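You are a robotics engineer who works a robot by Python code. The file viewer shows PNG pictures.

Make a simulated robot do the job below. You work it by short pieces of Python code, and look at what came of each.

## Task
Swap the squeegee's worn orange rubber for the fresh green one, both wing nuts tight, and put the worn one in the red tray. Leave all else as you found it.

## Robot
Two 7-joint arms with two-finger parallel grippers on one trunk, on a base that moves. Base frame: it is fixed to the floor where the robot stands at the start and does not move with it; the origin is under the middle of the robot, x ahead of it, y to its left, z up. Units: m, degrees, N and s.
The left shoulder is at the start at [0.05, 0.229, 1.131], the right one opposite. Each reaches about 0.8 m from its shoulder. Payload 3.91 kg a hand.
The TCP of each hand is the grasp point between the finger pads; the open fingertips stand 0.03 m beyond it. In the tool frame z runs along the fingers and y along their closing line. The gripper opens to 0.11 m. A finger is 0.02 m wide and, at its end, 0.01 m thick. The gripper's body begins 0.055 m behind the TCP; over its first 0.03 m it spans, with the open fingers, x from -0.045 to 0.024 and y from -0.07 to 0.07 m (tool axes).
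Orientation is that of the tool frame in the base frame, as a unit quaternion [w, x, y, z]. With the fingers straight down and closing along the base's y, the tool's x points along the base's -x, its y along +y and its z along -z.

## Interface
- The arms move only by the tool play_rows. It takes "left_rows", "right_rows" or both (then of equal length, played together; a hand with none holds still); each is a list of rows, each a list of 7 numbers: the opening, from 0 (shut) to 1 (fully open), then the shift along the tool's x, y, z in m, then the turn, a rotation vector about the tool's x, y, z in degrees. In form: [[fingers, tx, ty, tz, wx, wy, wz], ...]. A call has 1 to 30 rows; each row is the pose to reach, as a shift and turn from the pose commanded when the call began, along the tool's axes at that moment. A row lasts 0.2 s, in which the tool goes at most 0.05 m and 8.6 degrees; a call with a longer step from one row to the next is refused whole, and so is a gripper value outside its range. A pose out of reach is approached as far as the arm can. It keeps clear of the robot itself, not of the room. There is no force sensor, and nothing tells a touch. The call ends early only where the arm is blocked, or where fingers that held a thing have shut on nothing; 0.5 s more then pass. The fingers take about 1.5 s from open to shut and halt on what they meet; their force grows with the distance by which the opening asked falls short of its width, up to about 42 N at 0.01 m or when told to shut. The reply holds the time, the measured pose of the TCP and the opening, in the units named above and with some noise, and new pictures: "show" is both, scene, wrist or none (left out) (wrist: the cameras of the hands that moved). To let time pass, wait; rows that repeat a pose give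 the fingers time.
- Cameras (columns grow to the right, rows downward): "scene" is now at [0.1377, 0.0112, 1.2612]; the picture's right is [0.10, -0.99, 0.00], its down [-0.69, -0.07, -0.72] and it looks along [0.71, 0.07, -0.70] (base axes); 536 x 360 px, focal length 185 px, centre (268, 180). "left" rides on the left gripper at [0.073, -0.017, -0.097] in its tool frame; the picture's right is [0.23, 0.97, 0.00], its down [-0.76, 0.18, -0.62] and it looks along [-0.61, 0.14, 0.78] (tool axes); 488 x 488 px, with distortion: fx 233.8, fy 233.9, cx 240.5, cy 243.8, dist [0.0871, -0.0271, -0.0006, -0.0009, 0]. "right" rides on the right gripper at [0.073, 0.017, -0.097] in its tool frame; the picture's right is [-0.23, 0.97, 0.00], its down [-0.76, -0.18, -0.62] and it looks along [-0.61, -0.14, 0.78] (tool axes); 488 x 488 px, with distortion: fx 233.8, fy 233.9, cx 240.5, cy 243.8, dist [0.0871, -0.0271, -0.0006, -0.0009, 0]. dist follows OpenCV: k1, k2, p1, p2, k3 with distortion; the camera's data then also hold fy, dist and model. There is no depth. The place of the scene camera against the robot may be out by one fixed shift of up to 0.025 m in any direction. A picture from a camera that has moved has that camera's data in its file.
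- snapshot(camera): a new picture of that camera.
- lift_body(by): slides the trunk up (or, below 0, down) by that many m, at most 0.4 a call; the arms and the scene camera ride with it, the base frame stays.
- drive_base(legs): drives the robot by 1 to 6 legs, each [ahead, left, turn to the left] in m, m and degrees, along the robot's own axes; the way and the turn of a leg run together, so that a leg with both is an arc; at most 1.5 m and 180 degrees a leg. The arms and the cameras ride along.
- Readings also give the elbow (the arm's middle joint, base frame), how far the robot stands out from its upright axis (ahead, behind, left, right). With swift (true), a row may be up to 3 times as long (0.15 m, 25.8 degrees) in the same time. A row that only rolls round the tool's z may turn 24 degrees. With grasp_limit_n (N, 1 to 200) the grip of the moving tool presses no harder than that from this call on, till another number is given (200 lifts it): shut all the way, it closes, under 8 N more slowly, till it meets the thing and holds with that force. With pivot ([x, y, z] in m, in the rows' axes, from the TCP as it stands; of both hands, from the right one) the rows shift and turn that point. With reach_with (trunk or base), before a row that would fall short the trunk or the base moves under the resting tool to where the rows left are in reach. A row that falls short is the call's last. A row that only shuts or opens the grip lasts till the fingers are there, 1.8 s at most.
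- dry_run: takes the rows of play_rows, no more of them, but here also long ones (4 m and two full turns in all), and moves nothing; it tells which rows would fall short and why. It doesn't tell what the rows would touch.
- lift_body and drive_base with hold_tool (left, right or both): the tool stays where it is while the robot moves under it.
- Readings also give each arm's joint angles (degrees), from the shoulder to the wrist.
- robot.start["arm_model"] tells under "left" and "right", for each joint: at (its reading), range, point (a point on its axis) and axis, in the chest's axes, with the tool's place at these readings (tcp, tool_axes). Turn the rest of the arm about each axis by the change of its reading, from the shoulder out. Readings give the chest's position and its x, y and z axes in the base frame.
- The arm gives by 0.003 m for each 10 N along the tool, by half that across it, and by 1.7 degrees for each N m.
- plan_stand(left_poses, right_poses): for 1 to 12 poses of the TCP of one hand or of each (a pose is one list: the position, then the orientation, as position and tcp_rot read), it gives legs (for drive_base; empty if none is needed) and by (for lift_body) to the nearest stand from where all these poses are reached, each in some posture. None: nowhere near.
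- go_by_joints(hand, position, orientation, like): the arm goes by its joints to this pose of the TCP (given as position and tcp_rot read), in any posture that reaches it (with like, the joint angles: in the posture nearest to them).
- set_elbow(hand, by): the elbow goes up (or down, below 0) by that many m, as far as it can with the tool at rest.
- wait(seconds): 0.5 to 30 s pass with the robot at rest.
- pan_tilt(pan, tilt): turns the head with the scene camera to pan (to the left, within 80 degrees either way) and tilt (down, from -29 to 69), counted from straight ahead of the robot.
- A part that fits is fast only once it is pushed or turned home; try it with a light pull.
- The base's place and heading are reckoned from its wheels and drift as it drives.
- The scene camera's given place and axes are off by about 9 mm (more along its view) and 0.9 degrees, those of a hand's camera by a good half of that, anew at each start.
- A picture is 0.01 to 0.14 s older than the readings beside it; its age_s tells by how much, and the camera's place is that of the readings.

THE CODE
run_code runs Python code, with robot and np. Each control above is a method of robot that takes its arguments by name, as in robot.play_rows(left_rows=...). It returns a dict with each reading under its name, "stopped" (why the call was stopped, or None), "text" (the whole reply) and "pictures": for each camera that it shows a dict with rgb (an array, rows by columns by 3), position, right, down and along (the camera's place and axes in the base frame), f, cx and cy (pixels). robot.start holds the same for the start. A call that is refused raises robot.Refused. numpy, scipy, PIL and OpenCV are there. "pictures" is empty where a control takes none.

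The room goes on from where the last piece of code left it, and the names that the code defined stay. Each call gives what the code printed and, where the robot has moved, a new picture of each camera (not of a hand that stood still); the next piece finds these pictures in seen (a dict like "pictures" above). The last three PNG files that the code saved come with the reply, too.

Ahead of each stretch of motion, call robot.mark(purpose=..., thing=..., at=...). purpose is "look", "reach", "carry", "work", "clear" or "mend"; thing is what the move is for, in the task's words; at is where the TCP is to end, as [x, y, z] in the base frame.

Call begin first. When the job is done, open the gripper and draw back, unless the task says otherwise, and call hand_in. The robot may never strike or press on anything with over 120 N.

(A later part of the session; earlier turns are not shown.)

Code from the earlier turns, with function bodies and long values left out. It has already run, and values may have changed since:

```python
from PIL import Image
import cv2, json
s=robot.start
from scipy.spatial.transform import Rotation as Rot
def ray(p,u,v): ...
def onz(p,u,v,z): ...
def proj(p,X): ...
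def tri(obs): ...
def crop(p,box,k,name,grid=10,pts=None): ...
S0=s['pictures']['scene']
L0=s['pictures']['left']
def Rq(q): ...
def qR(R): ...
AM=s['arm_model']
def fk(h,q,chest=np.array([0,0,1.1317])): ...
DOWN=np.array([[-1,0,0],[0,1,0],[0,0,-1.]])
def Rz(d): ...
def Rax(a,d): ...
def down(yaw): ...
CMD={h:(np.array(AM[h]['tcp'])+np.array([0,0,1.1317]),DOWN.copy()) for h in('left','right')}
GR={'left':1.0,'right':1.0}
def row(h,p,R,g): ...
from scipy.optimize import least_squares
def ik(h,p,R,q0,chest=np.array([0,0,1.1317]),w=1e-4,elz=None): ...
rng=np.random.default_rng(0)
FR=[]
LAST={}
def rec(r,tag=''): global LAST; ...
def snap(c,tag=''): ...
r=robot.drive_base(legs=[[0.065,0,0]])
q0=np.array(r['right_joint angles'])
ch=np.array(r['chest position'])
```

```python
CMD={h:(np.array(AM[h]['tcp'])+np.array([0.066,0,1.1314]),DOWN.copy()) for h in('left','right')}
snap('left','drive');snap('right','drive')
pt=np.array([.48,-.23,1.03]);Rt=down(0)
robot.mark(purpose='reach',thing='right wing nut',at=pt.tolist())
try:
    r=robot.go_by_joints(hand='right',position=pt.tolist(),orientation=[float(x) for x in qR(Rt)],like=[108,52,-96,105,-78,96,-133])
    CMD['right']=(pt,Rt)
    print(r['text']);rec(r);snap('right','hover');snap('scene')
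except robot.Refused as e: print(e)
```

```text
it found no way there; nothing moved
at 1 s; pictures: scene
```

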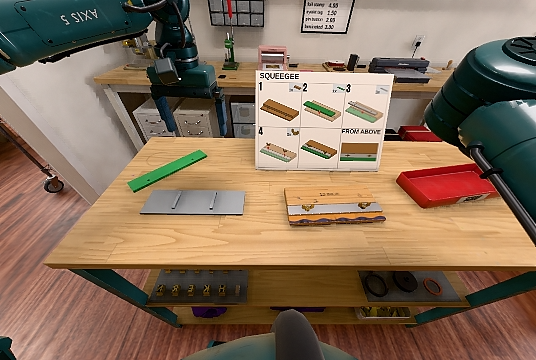

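```python
def ik_sw(h,p,R,sw,q0,chest,bounded=False):
    sh=np.array(AM[h]['point'][1])+chest;wr=p-R[:,2]*0.19
    n=(wr-sh)/np.linalg.norm(wr-sh);d=np.array([0,0,-1.]);d-=n*(d@n);d/=np.linalg.norm(d)
    o=np.cross(d,n)*(1 if h=='right' else -1)  # outward
    e=d*np.cos(np.radians(sw))+o*np.sin(np.radians(sw))
    def f(q):
        t,Rr,pts=fk(h,q,chest);v=pts[3]-sh;v-=n*(v@n);v/=np.linalg.norm(v)
        return np.concatenate([t-p,0.3*Rot.from_matrix(R.T@Rr).as_rotvec(),0.1*(v-e)])
    x=least_squares(f,q0)
    return x.x,np.linalg.norm(x.fun)
for p in ([.3613,-.4928,1.022],[.52,-.25,1.0],[.6,-.45,1.0]):
  for dz in (0,0.1):
    q=q0.copy();print(p,dz)
    for sw in range(-100,101,25):
        q,e=ik_sw('right',np.array(p),down(0),sw,q,ch+[0,0,dz]);print('  ',sw,q.round(0),round(e,4))
```

```text
[0.3613, -0.4928, 1.022] 0
   -100 [106. -10.  88. 113.  74.  88.  76.] 0.0
   -75 [ 85.  -6.  71. 113.  87. 109.  73.] 0.0
   -50 [ 67.   4.  56. 113. 101. 130.  75.] 0.0
   -25 [ 51.  17.  44. 113. 125. 150.  87.] 0.0
   0 [ 36.  33.  36. 113. 180. 161. 133.] 0.0
   25 [ 21.  50.  32. 113. 235. 150. 178.] 0.0
   50 [ -1.  67.  36. 113. 259. 130. 191.] 0.0
   75 [-64.  79.  84. 113. 273. 109. 193.] 0.0
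   100 [-138.   69.  141.  113.  286.   88.  189.] 0.0
[0.3613, -0.4928, 1.022] 0.1
   -100 [ 97.  -8.  99. 115.  87.  80.  74.] 0.0
   -75 [ 76.  -9.  82. 115. 101. 101.  75.] 0.0
   -50 [ 56.  -3.  66. 115. 116. 121.  83.] 0.0
   -25 [ 38.   8.  53. 115. 141. 138. 100.] 0.0
   0 [ 22.  22.  43. 115. 180. 146. 133.] 0.0
   25 [  7.  38.  36. 115. 219. 138. 166.] 0.0
   50 [-11.  55.  35. 115. 244. 121. 183.] 0.0
   75 [-42.  71.  49. 115. 259. 101. 190.] 0.0
   100 [-118.   76.  109.  115.  273.   80.  192.] 0.0
[0.52, -0.25, 1.0] 0
   -100 [109. -47. 104. 104.  77.  87. 125.] 0.0
   -75 [ 81. -45.  68. 104.  92. 107. 123.] 0.0
   -50 [ 61. -34.  39. 104. 110. 126. 128.] 0.0
   -25 [ 51. -17.  18. 104. 136. 143. 143.] 0.0
   0 [ 48.   2.   2. 104. 180. 151. 177.] 0.0
   25 [ 50.  21. -14. 104. 224. 143. 211.] 0.0
   50 [ 59.  39. -35. 104. 250. 126. 226.] 0.0
   75 [ 80.  51. -66. 104. 268. 107. 231.] 0.0
   100 [ 112.   52. -107.  104.  283.   87.  229.] 0.0
[0.52, -0.25, 1.0] 0.1
   -100 [ 96. -47. 105. 104.  89.  78. 123.] 0.0
   -75 [ 68. -46.  69. 104. 104.  98. 126.] 0.0
   -50 [ 47. -34.  39. 104. 121. 117. 134.] 0.0
   -25 [ 37. -17.  19. 104. 146. 131. 150.] 0.0
   0 [ 33.   2.   3. 104. 180. 137. 177.] 0.0
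   25 [ 35.  21. -14. 104. 214. 131. 204.] 0.0
   50 [ 44.  39. -34. 104. 239. 117. 220.] 0.0
   75 [ 65.  51. -65. 104. 256.  98. 228.] 0.0
   100 [  97.   53. -106.  104.  271.   78.  231.] 0.0
[0.6, -0.45, 1.0] 0
   -100 [101.  -7.  97.  65.  78.  90. 123.] 0.0
   -75 [ 87.  -6.  74.  65.  99. 103. 122.] 0.0
   -50 [ 76.  -0.  52.  65. 122. 116. 128.] 0.0
   -25 [ 67.  10.  31.  65. 149. 126. 139.] 0.0
   0 [ 62.  22.  11.  65. 180. 130. 155.] 0.0
   25 [ 62.  35. -10.  65. 211. 126. 172.] 0.0
   50 [ 69.  47. -36.  65. 238. 116. 183.] 0.0
   75 [ 86.  55. -70.  65. 261. 103. 188.] 0.0
   100 [ 109.   55. -111.   65.  282.   90.  188.] 0.0
[0.6, -0.45, 1.0] 0.1
   -100 [ 92.  -7. 101.  66.  84.  81. 122.] 0.0
   -75 [ 78.  -7.  78.  66. 105.  94. 123.] 0.0
   -50 [ 66.  -2.  56.  66. 127. 107. 129.] 0.0
   -25 [ 56.   7.  35.  66. 152. 116. 140.] 0.0
   0 [ 51.  19.  15.  66. 180. 119. 155.] 0.0
   25 [ 49.  33.  -5.  66. 208. 116. 170.] 0.0
   50 [ 54.  45. -30.  66. 233. 107. 182.] 0.0
   75 [ 69.  55. -63.  66. 255.  94. 188.] 0.0
   100 [  93.   56. -103.   66.  276.   81.  189.] 0.0
at 1 s; pictures: none, as the robot has not moved
```

```python
pt=np.array([.46,-.24,1.05]);Rt=down(0)
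q1,e,el=ik('right',pt,Rt,[108,52,-96,105,102,-96,47],ch,elz=1.17);print(q1,e,el)
robot.mark(purpose='reach',thing='right wing nut',at=pt.tolist())
try:
    r=robot.go_by_joints(hand='right',position=pt.tolist(),orientation=[float(x) for x in qR(Rt)],like=[float(x) for x in q1])
    CMD['right']=(pt,Rt)
    print(r['text']);rec(r);snap('right','hover');snap('scene')
except robot.Refused as e: print(e)
```

```text
[ 101.6216   57.8157  -82.8817  115.181   103.0694 -102.5548   59.2129] 7.235115770033604e-07 [ 0.2939 -0.4807  1.1704]
it found no way there; nothing moved
at 1 s; pictures: scene
```

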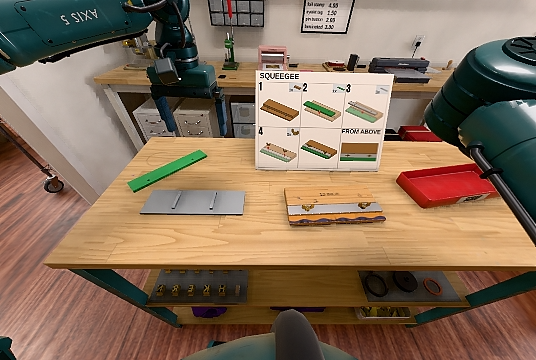

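```python
from scipy.optimize import minimize
def leg(qa,qb,n=13):
    o=[fk('right',qa+(qb-qa)*a,ch) for a in np.linspace(0,1,n)]
    T=np.array([x[0] for x in o]);E=np.array([x[2][3] for x in o]);W=np.array([x[2][5] for x in o])
    d=T[-1]-T[0];u=np.clip((T-T[0])@d/(d@d),0,1)
    dev=np.linalg.norm(T-(T[0]+u[:,None]*d),axis=1).max()
    sink=min(T[0,2],T[-1,2])-T[:,2].min()
    L=np.linalg.norm(np.diff(T,axis=0),axis=1).sum()
    return L,dev,sink,T,E,W
def pen(l):
    L,dev,sink,T,E,W=l
    c=max(0,dev-.16)+max(0,sink-.03)+max(0,1.0-E[:,2].min())+max(0,1.0-T[:,2].min())+max(0,1.05-W[:,2].min())
    for X in (T,W,(T+W)/2):
        dd=np.linalg.norm(X-np.clip(X,[.66,-.32,.8],[.85,.12,1.15]),axis=1);c+=max(0,.16-dd.min())
        dd=np.linalg.norm(X-np.clip(X,[-.1,-.12,.8],[.24,.12,1.4]),axis=1);c+=max(0,.18-dd.min())
    return c
rg=np.array(AM['right']['range'],float)
for qT in (q1,ik('right',pt,Rt,[108,52,-96,105,-78,96,-133],ch,elz=1.17)[0]):
    best=[]
    for i in range(5):
        def cost(qm):
            a,b=leg(q0,qm,9),leg(qm,qT,9)
            return a[0]+b[0]+20*(pen(a)+pen(b))+0.002*(np.linalg.norm(qm-q0)+np.linalg.norm(qm-qT))
        x0=(q0+qT)/2+rng.normal(0,12,7);x0[0]=65
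        o=minimize(cost,x0,method='Powell',bounds=list(zip(rg[:,0]+8,rg[:,1]-8)),options=dict(maxfev=700))
        best.append((o.fun,o.x))
    best.sort(key=lambda x:x[0])
    for f_,qm in best[:2]:
        a,b=leg(q0,qm),leg(qm,qT);print(round(f_,2),qm.round(0),np.round(a[:3],3),np.round(b[:3],3),pen(a),pen(b),a[3][-1],fk('right',qm,ch)[1][:,2])
```

```text
code12:26: OptimizeWarning: Initial guess is not within the specified bounds
  o=minimize(cost,x0,method='Powell',bounds=list(zip(rg[:,0]+8,rg[:,1]-8)),options=dict(maxfev=700))
2.43 [  71.   63.   31.   32.  140. -102.   66.] [0.787 0.162 0.   ] [0.64 0.16 0.  ] 0.0018062920852163489 0.011738139989275947 [ 0.384  -0.659   1.3418] [0.238  0.631  0.7384]
2.69 [  78.   89.   27.   70.   67. -107.   65.] [0.957 0.161 0.   ] [0.727 0.159 0.   ] 0.0005869689503525399 0.0145894514568837 [ 0.2263 -0.7071  1.385 ] [ 0.9537 -0.2505 -0.1662]
1.69 [ 59.  36.  24.  80.   1. 107. -14.] [0.485 0.16  0.   ] [0.522 0.163 0.   ] 4.022657762448034e-10 0.005038044781900869 [ 0.3242 -0.4392  1.3113] [-0.7337  0.6096  0.3001]
1.77 [ 54.  54.  49.  94.  -7. 107. -10.] [0.526 0.16  0.002] [0.558 0.143 0.   ] 0 0 [ 0.1687 -0.4382  1.3169] [-0.2899  0.9566  0.0279]
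at 1 s; pictures: none, as the robot has not moved
```

```python
def interp(a,b,t):
    dR=Rot.from_matrix(a[1].T@b[1]).as_rotvec()
    return (a[0]+(b[0]-a[0])*t,a[1]@Rot.from_rotvec(dR*t).as_matrix(),a[2]+(b[2]-a[2])*t)
def path(h,wps,v=0.035,w=8.0,n=None,start=None):
    """wps: list of (p,R,g[,v]); returns list of poses, one per row"""
    cur=start or (CMD[h][0],CMD[h][1],GR[h]);P=[cur];T=[0]
    for wp in wps:
        b=(np.array(wp[0],float),wp[1],wp[2]);vv=wp[3] if len(wp)>3 else v
        a=P[-1];d=max(np.linalg.norm(b[0]-a[0])/vv,np.degrees(Rot.from_matrix(a[1].T@b[1]).magnitude())/w,1e-3)
        P.append(b);T.append(T[-1]+d)
    N=n or max(1,int(np.ceil(T[-1]-1e-6)));out=[]
    for k in range(1,N+1):
        t=T[-1]*k/N;i=min(max(np.searchsorted(T,t-1e-9),1),len(T)-1)
        out.append(interp(P[i-1],P[i],(t-T[i-1])/(T[i]-T[i-1])))
    return out
def status(r,hs=('left','right')):
    for h in hs:
        p=np.array(r[h+'_position']);R=Rq(r[h+'_tcp_rot'])
        print(h,'t',r['time'],'p',p,'err mm',((p-CMD[h][0])*1000).round(1),'deg',np.degrees(Rot.from_matrix(R@CMD[h][1].T).as_rotvec()).round(2),'w',r[h+'_grip_width'],'q',r[h+'_joint angles'],'chz',r['chest position'][2])
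    if r['stopped']: print('STOPPED',r['stopped'])
def play(left=None,right=None,show='wrist',dry=False,tag='',**kw):
    a={}
    hs=[h for h,x in(('left',left),('right',right)) if x]
    D={'left':left,'right':right};N=max(len(D[h]) for h in hs)
    for h in hs:
        D[h]=list(D[h])+[D[h][-1]]*(N-len(D[h]))
        a[h+'_rows']=[row(h,*x) for x in D[h]]
    if dry:
        t=robot.dry_run(**a)['text'];print('dry',N,t);return t
    if show: a['show']=show
    r=robot.play_rows(**a,**kw)
    for h in hs:
        CMD[h]=(D[h][-1][0].copy(),D[h][-1][1].copy());GR[h]=D[h][-1][2]
    ids=rec(r,tag);status(r,hs)
    if ids: print('  frames',ids)
    if r['stopped']: print(r['text']);raise RuntimeError('stopped')
    return r
robot.mark(purpose='reach',thing='left wing nut',at=[0.492,-0.056,0.93])
pa=path('left',[([.52,.09,1.05],down(15),0.8)])
play(left=pa,dry=True)
play(left=pa,tag='in1')
Image.fromarray(FR[-1]['rgb']).save('a.png')
pa=path('left',[([.495,-.02,1.02],down(40),0.6)])
play(left=pa,tag='in2',show='both')
```

```text
dry 4 every row is in reach
left t 2.6 p [0.5227 0.0888 1.0506] err mm [ 2.7 -1.2  0.6] deg [ 0.03 -0.23  0.06] w 0.0875 q [108.5, 28.0, -94.4, 95.1, -73.6, 92.8, -98.1] chz 1.1314
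  frames [('left', 3)]
left t 3.9 p [ 0.4967 -0.0194  1.0208] err mm [1.7 0.6 0.8] deg [0.11 0.04 0.5 ] w 0.0655 q [107.5, 11.0, -97.0, 89.5, -72.8, 86.7, -62.6] chz 1.1313
  frames [('scene', 4), ('left', 5)]
at 4 s; pictures: scene, left, a.png
```

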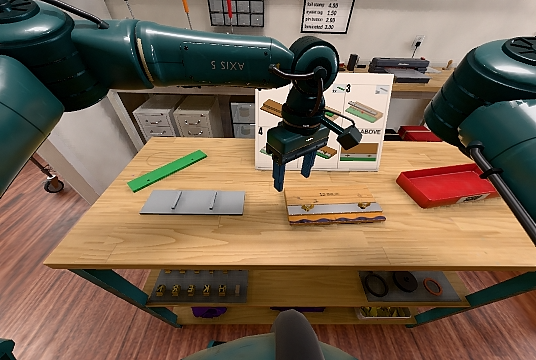

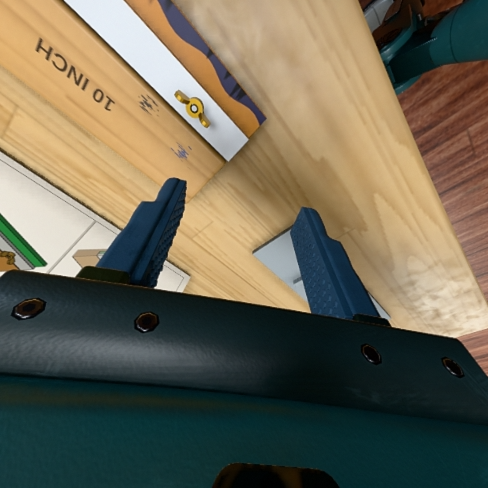

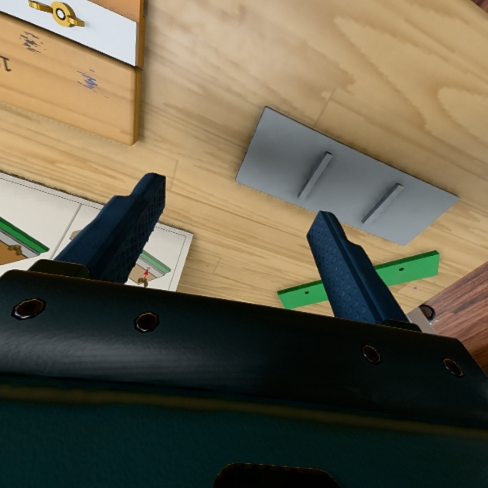

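```python
def avg(c,n=6,tag=''):
    A=[robot.snapshot(camera=c) for i in range(n)]
    r=A[-1];r['pictures'][c]['rgb']=np.mean([a['pictures'][c]['rgb'].astype(float) for a in A],0).round().astype(np.uint8)
    rec(r,tag);return FR[-1]
a=robot.snapshot(camera='left')['pictures']['left'];b=robot.snapshot(camera='left')['pictures']['left']
print(np.abs(a['rgb'].astype(int)-b['rgb']).mean(),np.abs(a['rgb'].astype(int)-FR[5]['rgb']).mean(),a['position'],FR[5]['position'])
crop(FR[3],(0,0,170,160),6,'a.png',20)
crop(FR[5],(100,0,300,210),5,'b.png',20)
```

```text
10.38188099077309 12.282043637463048 [ 0.4522 -0.0799  1.1174] [ 0.4522 -0.0799  1.1174]
at 4 s; pictures: a.png, b.png
```

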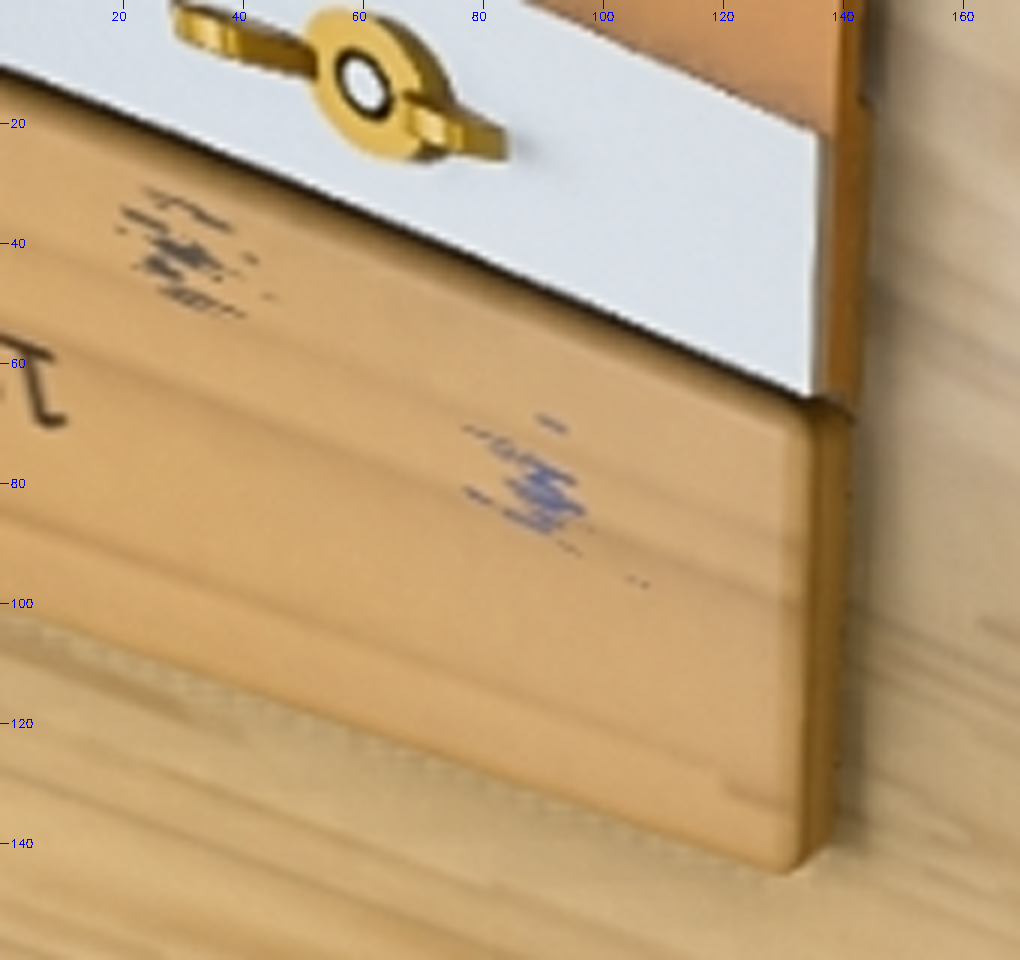

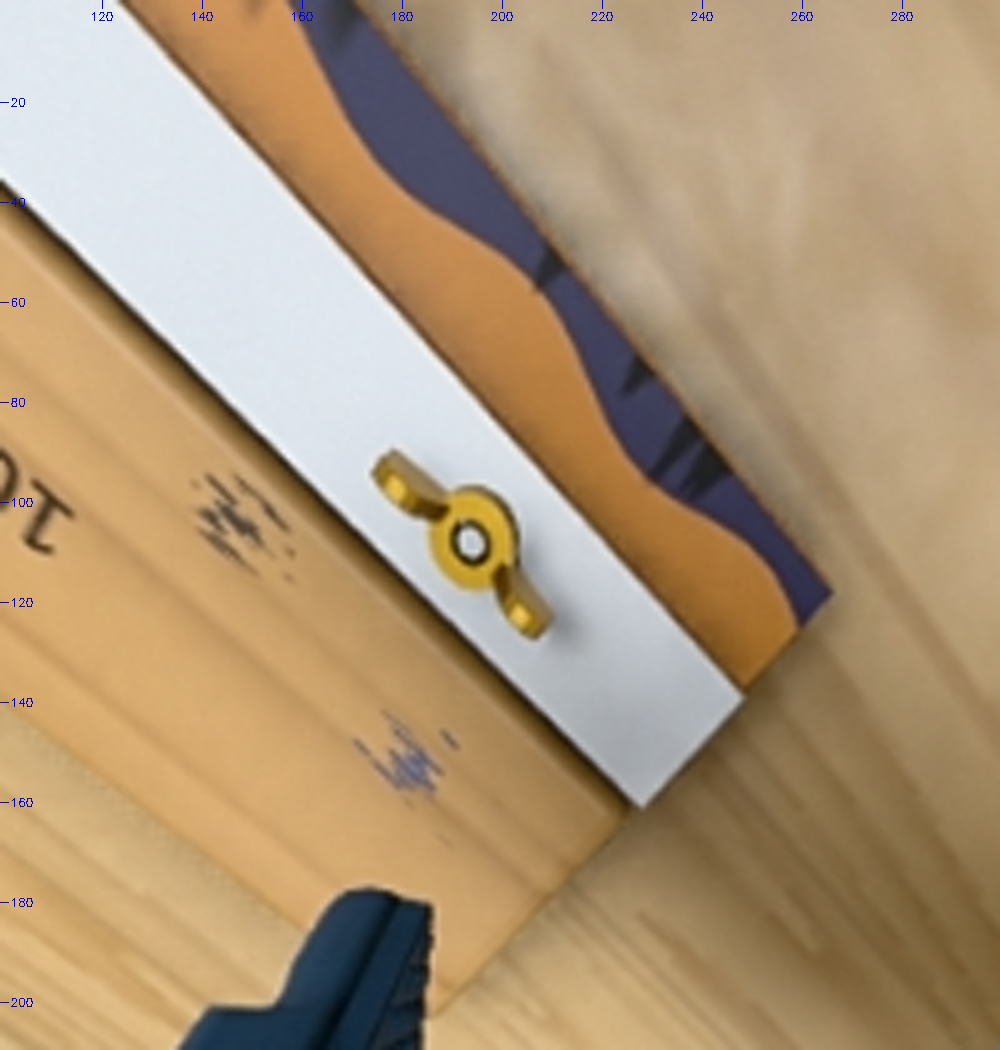

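```python
F5=avg('left',6,'in2')
def multi(items,name,k=10,grid=5):
    ims=[]
    for it in items:
        p,box=it[:2]
        crop(p,box,k,'/tmp/_t.png',grid,it[2] if len(it)>2 else None);ims.append(np.array(Image.open('/tmp/_t.png')))
    H=max(i.shape[0] for i in ims)
    ims=[np.pad(i,((0,H-i.shape[0]),(0,4),(0,0))) for i in ims]
    Image.fromarray(np.hstack(ims)).save(name)
def bright(p,g=0.55):
    q=dict(p);q['rgb']=(255*(p['rgb']/255.)**g).astype(np.uint8);return q
multi([(bright(FR[1]),(115,160,155,215)),(bright(FR[3]),(137,165,177,220)),(bright(F5),(158,170,198,225))],'a.png')
multi([(bright(FR[1]),(315,205,355,250)),(bright(FR[3]),(298,202,338,247)),(bright(F5),(282,200,322,245))],'b.png')
```

```text
at 4 s; pictures: a.png, _t.png, b.png
```

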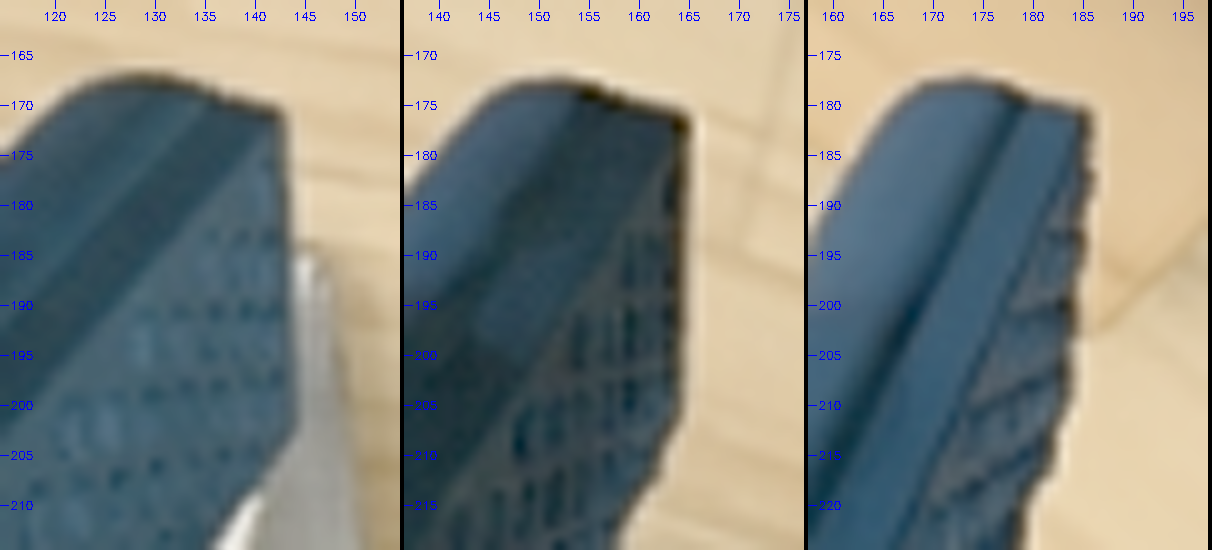

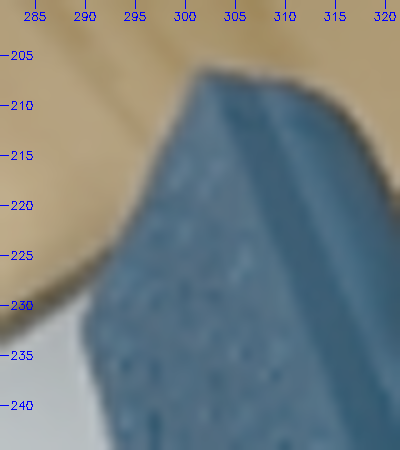

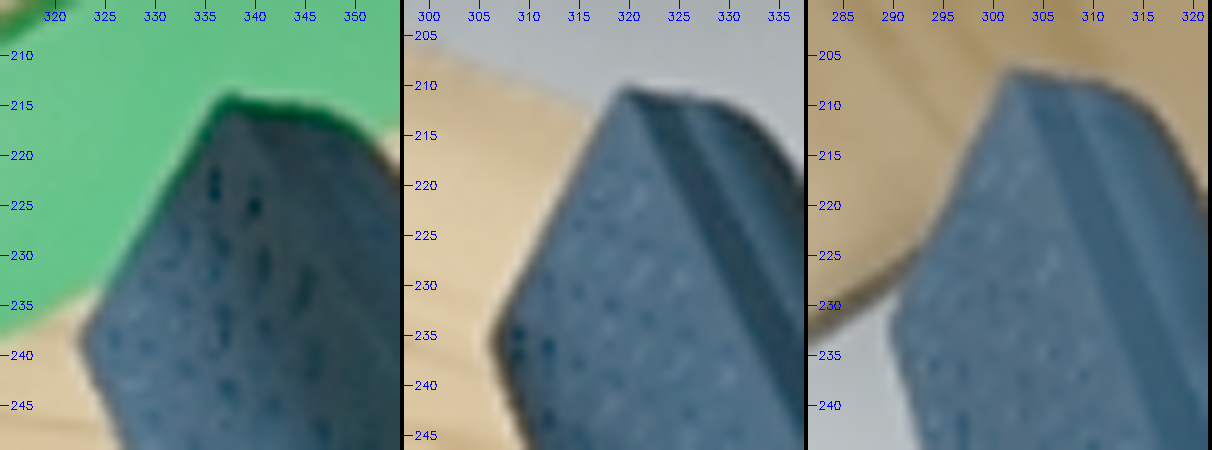

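```python
import os
def crop_arr(p,box,k,grid=10,pts=None):
    crop(p,box,k,'/tmp/_t.bmp',grid,pts);return np.array(Image.open('/tmp/_t.bmp'))
def multi(items,name,k=10,grid=5):
    ims=[crop_arr(it[0],it[1],k,grid,it[2] if len(it)>2 else None) for it in items]
    H=max(i.shape[0] for i in ims)
    Image.fromarray(np.hstack([np.pad(i,((0,H-i.shape[0]),(0,4),(0,0))) for i in ims])).save(name)
K=np.array([[233.8,0,240.5],[0,233.9,243.8],[0,0,1]]);DI=np.array([0.0871,-0.0271,-0.0006,-0.0009,0])
def pc(c):
    x=c[...,0]/c[...,2];y=c[...,1]/c[...,2];r2=x*x+y*y;k=1+DI[0]*r2+DI[1]*r2*r2
    return np.stack([233.8*(x*k+2*DI[2]*x*y+DI[3]*(r2+2*x*x))+240.5,233.9*(y*k+DI[2]*(r2+2*y*y)+2*DI[3]*x*y)+243.8],-1)
def orth(M): U,_,V=np.linalg.svd(M);return U@V
HE0={}
for h in('left','right'):
    fs=[f for f in FR if f['cam']==h]
    HE0[h]=(orth(np.mean([f['tR'].T@np.stack([f['right'],f['down'],f['along']],1) for f in fs],0)),np.mean([f['tR'].T@(f['position']-f['tp']) for f in fs],0))
    print([f['tR'].T@(f['position']-f['tp']) for f in fs])
print(HE0)
HE=dict(HE0)
FING={'left':[(.1101,[(142.8,170.3),(144.2,202),(336.8,213.5),(322.2,238.5)]),(.0875,[(165,175.8),(164.2,206.5),(319.3,209.8),(306,235.5)]),(.0655,[(186,180.3),(183.5,210),(301.5,206.2),(289.5,232)])]}
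def fres(h,R,t,hw=.01,dy=0,zt=.03):
    e=[]
    for w,uv in FING[h]:
        X=np.array([[hw,-w/2-dy,zt],[-hw,-w/2-dy,zt],[hw,w/2+dy,zt],[-hw,w/2+dy,zt]])
        e.append((pc((X-t)@R)-np.array(uv)).ravel())
    return np.concatenate(e)
def f(x):
    R=Rot.from_rotvec(x[:3]).as_matrix()@HE0['left'][0];t=HE0['left'][1]+x[3:6]
    return np.concatenate([fres('left',R,t,.01+x[6],x[7])/.4,x[:3]/.01,x[3:6]/.006,x[6:8]/.002])
o=least_squares(f,np.zeros(8));print(np.degrees(o.x[:3]),o.x[3:]*1000,o.fun.round(1))
HE['left']=(Rot.from_rotvec(o.x[:3]).as_matrix()@HE0['left'][0],HE0['left'][1]+o.x[3:6])
```

```text
[array([ 0.0734, -0.0184, -0.0986]), array([ 0.0743, -0.0163, -0.0984]), array([ 0.0731, -0.0169, -0.0967]), array([ 0.0731, -0.0169, -0.0967])]
[array([ 0.0735,  0.0169, -0.0987])]
{'left': (array([[ 0.2261, -0.7615, -0.6074],
       [ 0.9741,  0.1769,  0.1407],
       [ 0.0003, -0.6235,  0.7818]]), array([ 0.0735, -0.0171, -0.0976])), 'right': (array([[-0.2239, -0.7617, -0.6079],
       [ 0.9746, -0.1737, -0.1414],
       [ 0.0021, -0.6242,  0.7813]]), array([ 0.0735,  0.0169, -0.0987]))}
[ 0.371  -0.1455 -0.2826] [-4.5474  0.804   5.1701 -0.3792  1.0412] [ 0.4  0.1 -0.5  0.3  0.2  0.2  0.2 -0.   0.4 -0.6  0.2 -0.4 -0.5  0.1 -0.4 -0.7 -0.1  0.3 -0.5  0.8  0.1 -0.2  0.4  0.   0.6 -0.3 -0.5 -0.8  0.1
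  0.9 -0.2  0.5]
at 4 s; pictures: none, as the robot has not moved
```

```python
NOM={'left':(orth(np.array([[0.2261,-0.7615,-0.6074],[0.9741,0.1769,0.1407],[0.0,-0.6235,0.7818]])),np.array([.0735,-.017,-.0972])),
     'right':(orth(np.array([[-0.2261,-0.7615,-0.6074],[0.9741,-0.1769,-0.1407],[0.0,-0.6235,0.7818]])),np.array([.0735,.017,-.0972]))}
def toolpose(f):
    if 'fix' in f: return f['fix']
    h=f['cam'];Rc=orth(np.stack([f['right'],f['down'],f['along']],1))@NOM[h][0].T
    R=orth(Rc*.7+f['tR']*.3);t=(f['position']-R@NOM[h][1]+f['tp'])/2
    return t,R
def campose(f):
    t,R=toolpose(f);h=f['cam'];return t+R@HE[h][1],R@HE[h][0]
def C(f):
    o,R=campose(f);g=dict(f);g['position']=o;g['right'],g['down'],g['along']=R.T;return g
def P(f,X):
    o,R=campose(f);return pc((np.array(X)-o)@R)
def rect(f,z,xr,yr,res=.001,org=np.zeros(2),yaw=0):
    xs=np.arange(xr[1],xr[0],-res);ys=np.arange(yr[1],yr[0],-res)
    X=np.stack([*np.meshgrid(xs,ys,indexing='ij'),np.zeros((len(xs),len(ys)))],-1)@Rz(yaw).T+[org[0],org[1],z]
    o,R=campose(f);c=(X-o)@R;uv=pc(c).astype(np.float32)
    bad=(c[...,2]<=0)|((c[...,0]**2+c[...,1]**2)>2.2*c[...,2]**2);uv[bad]=-10
    return cv2.remap(f['rgb'],uv[...,0],uv[...,1],cv2.INTER_CUBIC),uv,X
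FL0=dict(L0);FL0.update(cam='left',tp=np.array(s['left_position']),tR=Rq(s['left_tcp_rot']),w=.1101,id=-1)
ims=[rect(f,.858,(.33,.80),(-.15,.55))[0] for f in (FL0,FR[1],FR[3],F5)]
Image.fromarray(np.vstack([np.hstack(ims[:2]),np.hstack(ims[2:])])).save('a.png')
```

```text
at 4 s; pictures: a.png
```

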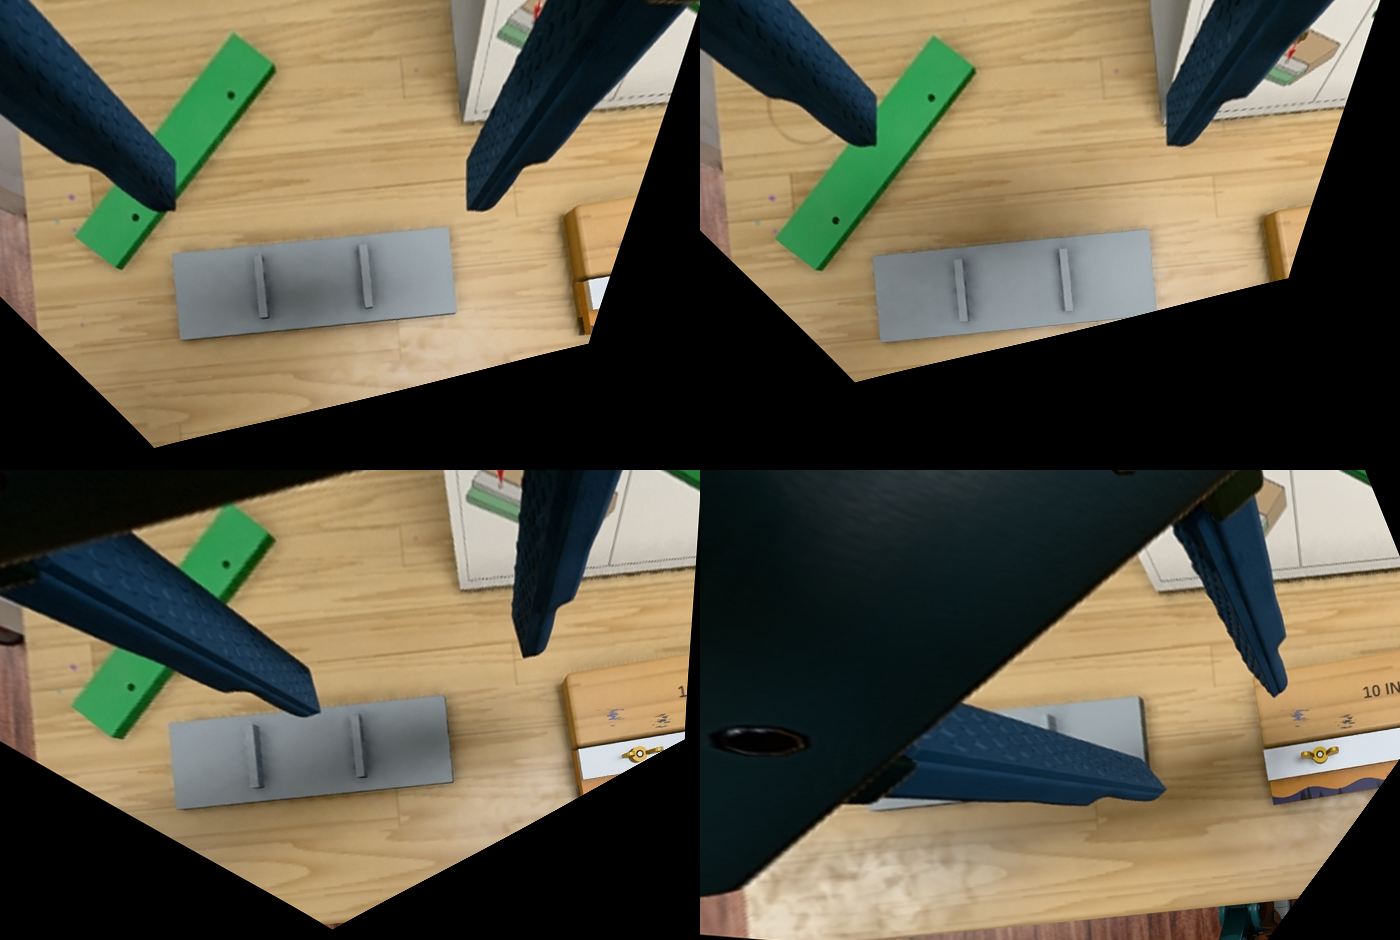

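```python
from scipy import ndimage as ndi
ZT=0.863
def table_img(f,res=.001):
    im,uv,X=rect(f,ZT,(.33,.80),(-.65,.55),res)
    hsv=cv2.cvtColor(im,cv2.COLOR_RGB2HSV)
    m=(hsv[...,0]>9)&(hsv[...,0]<30)&(hsv[...,1]>35)&(hsv[...,2]>70)&(uv[...,0]>1)&(uv[...,1]>1)&(uv[...,0]<486)
    x,y=X[...,0],X[...,1]
    m&=(x>0.372-0.093*y)&(y<.5)&(y>-.58)&~((x>.66-.08*y)&(y<.13)&(y>-.33))
    o,_=campose(f)
    box=np.array([[a,b,z] for a,b in((.45,.005),(.60,.02),(.635,-.27),(.48,-.28)) for z in(ZT,ZT+.03)])
    pr=o+(box-o)*((ZT-o[2])/(box[:,2]-o[2]))[:,None]
    mm=np.zeros(m.shape,np.uint8);cv2.fillConvexPoly(mm,cv2.convexHull(np.stack([(.55-pr[:,1])/res,(.8-pr[:,0])/res],1).astype(np.int32)),1)
    m&=mm==0
    m=ndi.binary_erosion(m,iterations=4)
    g=np.log(im[...,1:].astype(np.float32).mean(2)+5);mf=m.astype(np.float32)
    G=lambda a,s_:cv2.GaussianBlur(a,(0,0),s_)
    hp=(G(g*mf,1.0)/(G(mf,1.0)+1e-6)-G(g*mf,4)/(G(mf,4)+1e-6))*mf
    return hp,m,X
def match(fa,fb,A,B,hw=20,sr=9,step=25,thr=.7):
    out=[];a,ma,X=A;b,mb,_=B
    ok=ndi.minimum_filter((ma&mb).astype(np.uint8),2*hw+5)>0
    for i in range(hw+sr,a.shape[0]-hw-sr,step):
        for j in range(hw+sr,a.shape[1]-hw-sr,step):
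            if not ok[i,j]: continue
            c=cv2.matchTemplate(b[i-hw-sr:i+hw+sr+1,j-hw-sr:j+hw+sr+1],a[i-hw:i+hw+1,j-hw:j+hw+1],cv2.TM_CCOEFF_NORMED)
            u,v=np.unravel_index(c.argmax(),c.shape)
            if c[u,v]<thr or min(u,v)<1 or max(u,v)>2*sr-1: continue
            g=np.array([c[u+1,v]-c[u-1,v],c[u,v+1]-c[u,v-1]])/2
            hx=(c[u+1,v+1]+c[u-1,v-1]-c[u+1,v-1]-c[u-1,v+1])/4
            H=-np.array([[c[u+1,v]+c[u-1,v]-2*c[u,v],hx],[hx,c[u,v+1]+c[u,v-1]-2*c[u,v]]],float)
            ev,V=np.linalg.eigh(H)
            if ev[0]<=1e-3: continue
            d=np.linalg.solve(H,g)
            if np.abs(d).max()>1.5: continue
            d+=[u-sr,v-sr]
            W=V@np.diag(np.sqrt(ev/.25))@V.T*np.sqrt(.15/max(1-c[u,v],.08))
            out.append((P(fa,X[i,j]),P(fb,X[i,j]-[d[0]*.001,d[1]*.001,0]),W))
    return out
def und(uv):
    x=cv2.undistortPointsIter(np.array(uv,float).reshape(-1,1,2),K,DI,None,None,(3,50,1e-9))[:,0]
    return np.c_[x,np.ones(len(x))]
FP={'hw':.0096,'dy':.001}
def BA(fs,sr=9,verbose=True):
    global ZT
    T=[table_img(f) for f in fs];M=[]
    for i in range(len(fs)):
        for j in range(i+1,len(fs)):
            m=match(fs[i],fs[j],T[i],T[j],sr=sr)
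            if m: M.append((i,j,und([x[0] for x in m]),und([x[1] for x in m]),np.array([x[2] for x in m])))
    if verbose: print([(fs[i]['id'],fs[j]['id'],len(a)) for i,j,a,_,_ in M])
    for f in fs: f.pop('fix',None)
    raw=[toolpose(f) for f in fs];hs=sorted({f['cam'] for f in fs});n0=6*len(hs)
    def unpack(x):
        he={h:(Rot.from_rotvec(x[6*k:6*k+3]).as_matrix()@NOM[h][0],NOM[h][1]+x[6*k+3:6*k+6]) for k,h in enumerate(hs)}
        d=x[n0+3:].reshape(-1,6)
        return he,[(t+e[3:],Rot.from_rotvec(e[:3]).as_matrix()@R) for (t,R),e in zip(raw,d)],d
    def fun(x):
        he,ps,d=unpack(x);z=.863+x[n0];e=[]
        cs=[(t+R@he[f['cam']][1],R@he[f['cam']][0]) for f,(t,R) in zip(fs,ps)]
        for i,j,a,b,W in M:
            da=a@cs[i][1].T;db=b@cs[j][1].T
            Xa=cs[i][0]+da*((z-cs[i][0][2])/da[:,2:]);Xb=cs[j][0]+db*((z-cs[j][0][2])/db[:,2:])
            r=np.einsum('nij,nj->ni',W,(Xa-Xb)[:,:2]).ravel()/.0003
            e.append(np.sign(r)*np.sqrt(2*np.log1p(r*r/2)))
        fun.n=sum(len(k) for k in e)
        for k,h in enumerate(hs):
            e+=[fres(h,*he[h],.01+x[n0+1],x[n0+2])/.5,x[6*k:6*k+3]/.01,x[6*k+3:6*k+6]/.006]
        e.append(x[n0+1:n0+3]/.002)
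        for f,dd in zip(fs,d): e+=[dd[:3]/.0015,dd[3:]/(np.array([.003,.002,.0007]) if f['id']<0 else .0006)]
        return np.concatenate(e)
    o=least_squares(fun,np.zeros(n0+3+6*len(fs)),x_scale=.001)
    he,ps,d=unpack(o.x);HE.update(he);ZT=.863+o.x[n0];FP.update(hw=.01+o.x[n0+1],dy=o.x[n0+2])
    for f,p in zip(fs,ps): f['fix']=p
    sd=np.sqrt(np.diag(np.linalg.inv(o.jac.T@o.jac)))
    if verbose:
        for k,h in enumerate(hs): print(h,np.degrees(o.x[6*k:6*k+3]).round(2),(o.x[6*k+3:6*k+6]*1e3).round(2),'sd',np.degrees(sd[6*k:6*k+3]).round(2),(sd[6*k+3:6*k+6]*1e3).round(2),'fing rms',fres(h,*he[h],FP['hw'],FP['dy']).std().round(2))
        print('ZT',ZT,sd[n0],FP,'rms',o.fun[:fun.n].std());print(np.c_[np.degrees(d[:,:3]),d[:,3:]*1e3].round(2))
BF=[FL0,FR[1],FR[3],F5]
BA(BF,verbose=False);BA(BF,sr=4)
```

```text
[(-1, 1, 35), (-1, 3, 31), (-1, 6, 8), (1, 3, 28), (1, 6, 6), (3, 6, 17)]
left [ 0.4  -0.43 -0.26] [-3.86  0.74  4.91] sd [0.1  0.12 0.11] [0.65 0.38 1.03] fing rms 0.15
ZT 0.8618657258715959 0.001290621435083052 {'hw': np.float64(0.009659541410976816), 'dy': np.float64(0.001111561442008879)} rms 0.22602978164914145
[[-0.06  0.01  0.03  0.49 -0.1  -0.16]
 [-0.04 -0.02  0.01  0.36  0.01  0.38]
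 [ 0.17  0.03 -0.05 -0.96 -0.18 -0.37]
 [-0.06 -0.04 -0.01  0.58  0.18  0.11]]
at 4 s; pictures: none, as the robot has not moved
```

```python
def T3(*obs):
    return tri([(C(f),u,v) for f,u,v in obs])
F3=FR[3]
print('stud',T3((F3,60.2,13.8),(F5,193.7,107.8)))
print('strip bl',T3((F3,134.7,66),(F5,228,161.3),(FL0,21.8,80)))
print('strip fl',T3((F3,135.8,21.8),(F5,248.8,138.8),(FL0,7,43.5)))
print('mark',T3((F3,91.5,70),(F5,189.5,147.5)))
print('mark',T3((F3,79.5,82),(F5,171.7,149)))
print('wingR',T3((F3,34.5,4.5),(F5,179,97)))
print('wingL',T3((F3,72,21.5),(F5,204,123)))
multi([(bright(FL0,.8),(0,5,70,160)),(bright(F3,.8),(110,0,160,155))],'a.png',7,10)
multi([(bright(FL0,.8),(0,5,50,95))],'b.png',13,5)
S1=avg('scene',8)
crop(S1,(275,180,395,232),11,'c.png')
```

```text
stud (array([ 0.5086, -0.0705,  0.8937]), [0.0001, 0.0001])
strip bl (array([ 0.5145, -0.0192,  0.885 ]), [0.0002, 0.0001, 0.0002])
strip fl (array([ 0.487 , -0.0237,  0.8844]), [0.0003, 0.0002, 0.0002])
mark (array([ 0.5352, -0.05  ,  0.8866]), [0.0, 0.0])
mark (array([ 0.5497, -0.0584,  0.886 ]), [0.0001, 0.0001])
wingR (array([ 0.5105, -0.0821,  0.9025]), [0.0001, 0.0001])
wingL (array([ 0.5071, -0.0585,  0.9026]), [0.0002, 0.0002])
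at 4 s; pictures: a.png, b.png, c.png
```

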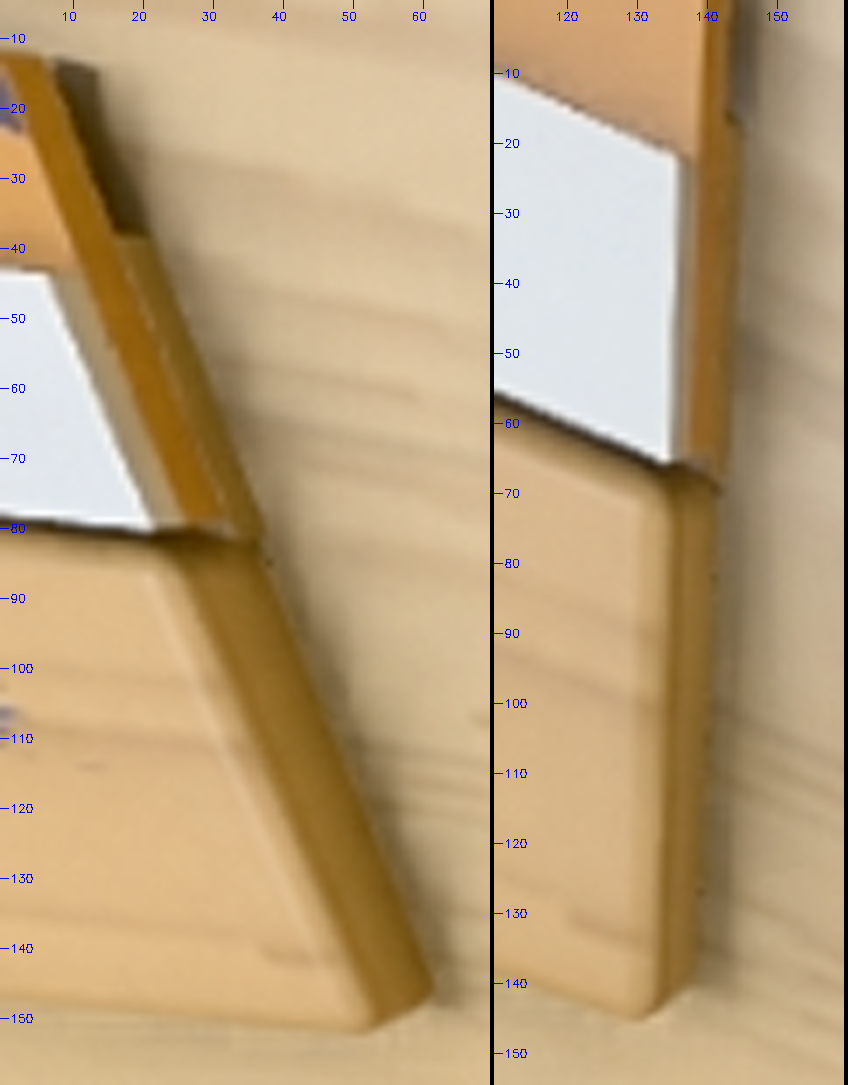

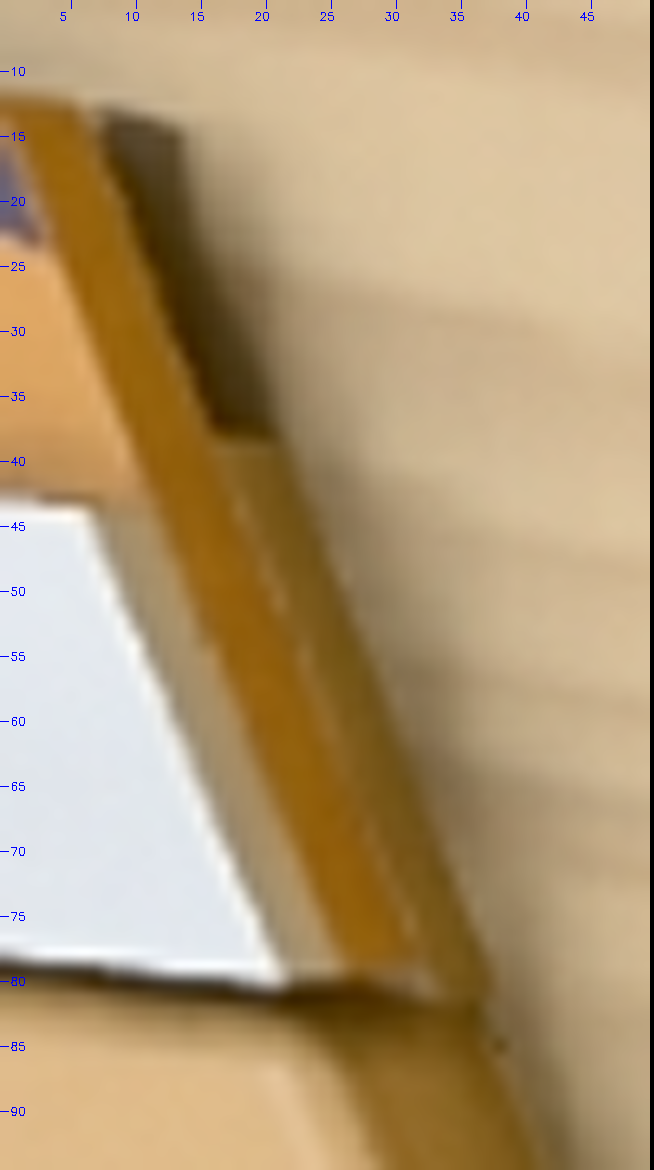

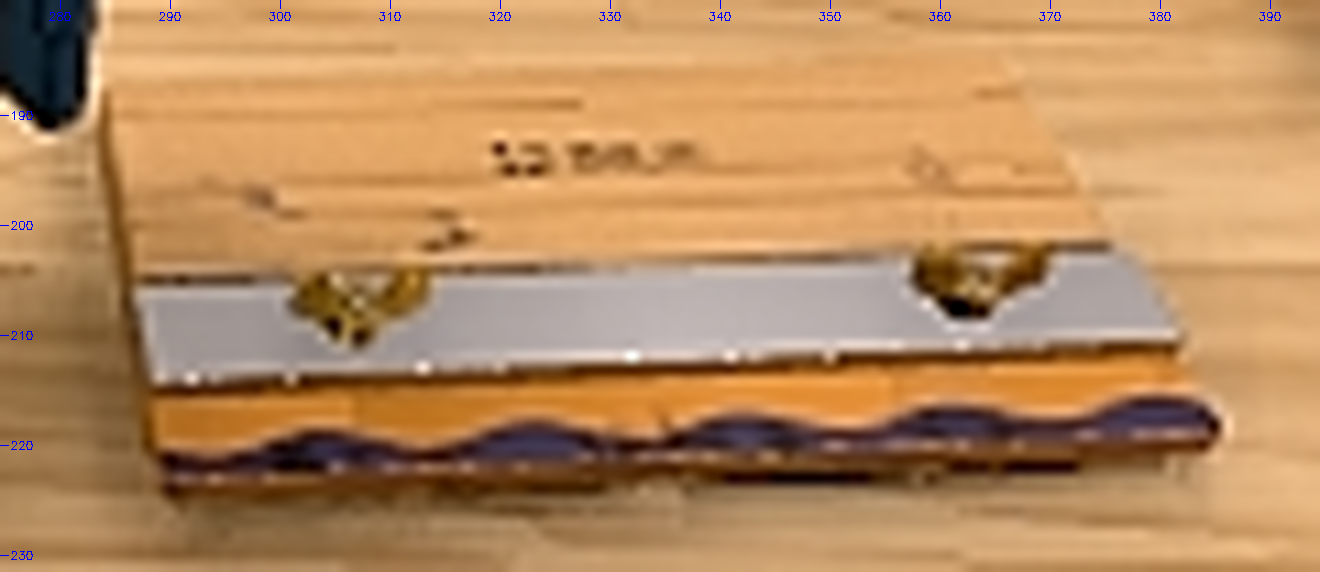

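```python
def fkv(h,Q,chest):
    m=AM[h];n=len(Q);R=np.tile(np.eye(3),(n,1,1));t=np.zeros((n,3));pts=[]
    for i in range(7):
        a=np.array(m['axis'][i]);a/=np.linalg.norm(a);p=np.array(m['point'][i])
        pts.append(R@p+t+chest)
        Ri=Rot.from_rotvec(np.outer(np.radians(Q[:,i]-m['at'][i]),a)).as_matrix()
        t=np.einsum('nij,nj->ni',R,p-Ri@p)+t;R=R@Ri
    return R@np.array(m['tcp'])+t+chest,pts[3],pts[5]
def legs(QA,QB,n=11):
    N=len(QA);Q=QA[:,None]+(QB-QA)[:,None]*np.linspace(0,1,n)[None,:,None]
    T,E,W=[x.reshape(N,n,3) for x in fkv('right',Q.reshape(-1,7),ch)]
    d=T[:,-1]-T[:,0];u=np.clip(np.einsum('nkj,nj->nk',T-T[:,:1],d)/(d*d).sum(1)[:,None],0,1)
    dev=np.linalg.norm(T-T[:,:1]-u[...,None]*d[:,None],axis=2).max(1)
    sink=np.minimum(T[:,0,2],T[:,-1,2])-T[...,2].min(1)
    L=np.linalg.norm(np.diff(T,axis=1),axis=2).sum(1);LW=np.linalg.norm(np.diff(W,axis=1),axis=2).sum(1)
    z=lambda x:np.maximum(0,x)
    c=z(dev-.17)+z(sink-.02)+z(1.0-E[...,2].min(1))+z(1.0-T[...,2].min(1))+z(1.05-W[...,2].min(1))
    for X in (T,W,(T+W)/2):
        c+=z(.17-np.linalg.norm(X-np.clip(X,[.71,-.32,.8],[.85,.12,1.15]),axis=2).min(1))
        c+=z(.22-np.linalg.norm(X-np.clip(X,[-.1,-.12,.8],[.24,.12,1.4]),axis=2).min(1))
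    return L,LW,dev,sink,c,T,E,W
pt=np.array([.51,-.26,1.04]);Rt=down(9)
cands=[]
for like in ([108,52,-96,105,102,-96,47],[108,52,-96,105,-78,96,-133]):
    qT=ik('right',pt,Rt,like,ch,elz=1.16)[0];print(qT.round(0))
    for rep in range(3):
        X=rng.uniform(rg[:,0]+8,rg[:,1]-8,(4000,7))
        for it in range(25):
            N=len(X);a=legs(np.tile(q0,(N,1)),X);b=legs(X,np.tile(qT,(N,1)))
            c=a[0]+b[0]+.5*(a[1]+b[1])+20*(a[4]+b[4])+.002*(np.linalg.norm(X-q0,axis=1)+np.linalg.norm(X-qT,axis=1))
            i=np.argsort(c);el=X[i[:80]];k=i[0];qm=X[k]
            X=np.clip(rng.multivariate_normal(el.mean(0),np.cov(el.T)*1.3,1000),rg[:,0]+8,rg[:,1]-8)
        print(round(c[k],2),qm.round(0),[round(x[k],3) for x in a[:5]],[round(x[k],3) for x in b[:5]],a[5][k,-1],fk('right',qm,ch)[1][:,2])
        cands.append((c[k],qm,qT))
```

```text
[  98.   55.  -82.  104.   98. -103.   41.]
2.55 [ 40.  58.  42.  45. 156. -98.  35.] [np.float64(0.696), np.float64(0.306), np.float64(0.164), np.float64(0.0), np.float64(0.0)] [np.float64(0.576), np.float64(0.63), np.float64(0.136), np.float64(0.0), np.float64(0.0)] [ 0.3856 -0.6505  1.2592] [0.2317 0.5889 0.7743]
2.57 [  43.   62.   36.   41.  156. -102.   65.] [np.float64(0.735), np.float64(0.316), np.float64(0.164), np.float64(0.0), np.float64(0.0)] [np.float64(0.552), np.float64(0.629), np.float64(0.122), np.float64(0.0), np.float64(0.0)] [ 0.3876 -0.6462  1.2646] [0.258  0.6555 0.7098]
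2.66 [ 19.  85.  27.  33. 151. -94.  39.] [np.float64(0.761), np.float64(0.367), np.float64(0.155), np.float64(0.0), np.float64(0.0)] [np.float64(0.531), np.float64(0.675), np.float64(0.074), np.float64(0.0), np.float64(0.0)] [ 0.4028 -0.703   1.2415] [0.8155 0.5426 0.2014]
[  98.   55.  -82.  104.  -82.  103. -139.]
2.08 [ 55.  50.  13.  71.  19. 105.  -9.] [np.float64(0.511), np.float64(0.251), np.float64(0.165), np.float64(0.0), np.float64(0.0)] [np.float64(0.551), np.float64(0.387), np.float64(0.148), np.float64(0.0), np.float64(0.0)] [ 0.3269 -0.4994  1.3307] [-0.7185  0.5194  0.4626]
2.1 [ 54.  49.  13.  68.  26. 105. -33.] [np.float64(0.482), np.float64(0.262), np.float64(0.153), np.float64(0.0), np.float64(0.0)] [np.float64(0.578), np.float64(0.394), np.float64(0.161), np.float64(0.0), np.float64(0.0)] [ 0.3365 -0.5286  1.3196] [-0.7468  0.3962  0.5341]
2.11 [ 54.  52.  20.  71.  21. 106. -21.] [np.float64(0.49), np.float64(0.223), np.float64(0.151), np.float64(0.0), np.float64(0.0)] [np.float64(0.586), np.float64(0.426), np.float64(0.153), np.float64(0.0), np.float64(0.0)] [ 0.2911 -0.5279  1.3306] [-0.7258  0.531   0.4373]
at 4 s; pictures: none, as the robot has not moved
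```

```python
_,qm,qT=min(cands,key=lambda x:x[0])
qm=qm.copy();qm[5]=102
pm,Rm,_=fk('right',qm,ch);Rm=orth(Rm)
print([x[0] for x in legs(q0[None],qm[None],25)[:5]],[x[0] for x in legs(qm[None],qT[None],25)[:5]])
robot.mark(purpose='reach',thing='squeegee',at=pt.tolist())
try:
    r=robot.go_by_joints(hand='right',position=pm.tolist(),orientation=[float(x) for x in qR(Rm)],like=[float(x) for x in qm])
    CMD['right']=(pm,Rm);rec(r);status(r)
    if not r['stopped']:
        r=robot.go_by_joints(hand='right',position=pt.tolist(),orientation=[float(x) for x in qR(Rt)],like=[float(x) for x in qT])
        CMD['right']=(pt,Rt);rec(r);status(r);print(r['text'])
        G1=avg('right',6,'hover')
except robot.Refused as e: print(e)
```

```text
[np.float64(0.5259532061134808), np.float64(0.2515632516605111), np.float64(0.1697778979474027), np.float64(0.0), np.float64(0.0)] [np.float64(0.5622407345751317), np.float64(0.38711612020631536), np.float64(0.151939368653034), np.float64(0.0), np.float64(0.0)]
left t 9.0 p [ 0.4966 -0.0191  1.0206] err mm [1.6 0.9 0.6] deg [-0.25  0.03  0.24] w 0.0655 q [107.5, 11.1, -96.9, 89.7, -72.8, 86.6, -62.7] chz 1.1302
right t 9.0 p [ 0.3303 -0.501   1.3384] err mm [-0.8  1.3 -1.5] deg [-0.01  0.14  0.02] w 0.11 q [96.2, 11.6, 75.7, 71.5, 133.4, -115.3, -134.7] chz 1.1302
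left t 16.4 p [ 0.4966 -0.0192  1.0206] err mm [1.6 0.8 0.6] deg [-0.22 -0.08  0.24] w 0.0655 q [107.6, 11.1, -96.9, 89.7, -72.8, 86.7, -62.8] chz 1.1302
right t 16.4 p [ 0.5112 -0.26    1.0404] err mm [1.2 0.  0.4] deg [0.11 0.01 0.06] w 0.11 q [95.6, 54.7, -78.7, 104.0, -82.8, 104.5, -138.6] chz 1.1302
time: 16.4
left_position: [0.4966, -0.0192, 1.0206]
left_tcp_rot: [0.0, -0.344, 0.939, -0.002]
left_grip_width: 0.0655
left_joint angles: [107.6, 11.1, -96.9, 89.7, -72.8, 86.7, -62.8]
left_elbow: [0.4098, 0.2687, 1.2181]
right_position: [0.5112, -0.26, 1.0404]
right_tcp_rot: [0.0, -0.079, 0.997, 0.001]
right_grip_width: 0.11
right_joint angles: [95.6, 54.7, -78.7, 104.0, -82.8, 104.5, -138.6]
right_elbow: [0.3081, -0.4691, 1.152]
trunk travel left (down, up): [-0.351, 0.152]
robot x, y, heading: [0.069, 0.0024, 0.0]
stands out: [0.491, 0.295, 0.326, 0.537]
chest position: [0.0666, -0.0009, 1.1302]
chest axes: [[1.0, -0.0003, 0.0], [0.0003, 1.0, 0.0001], [0.0, -0.0001, 1.0]]
head pan, tilt: [5.9, 44.2]
at 16 s; pictures: scene, right
```

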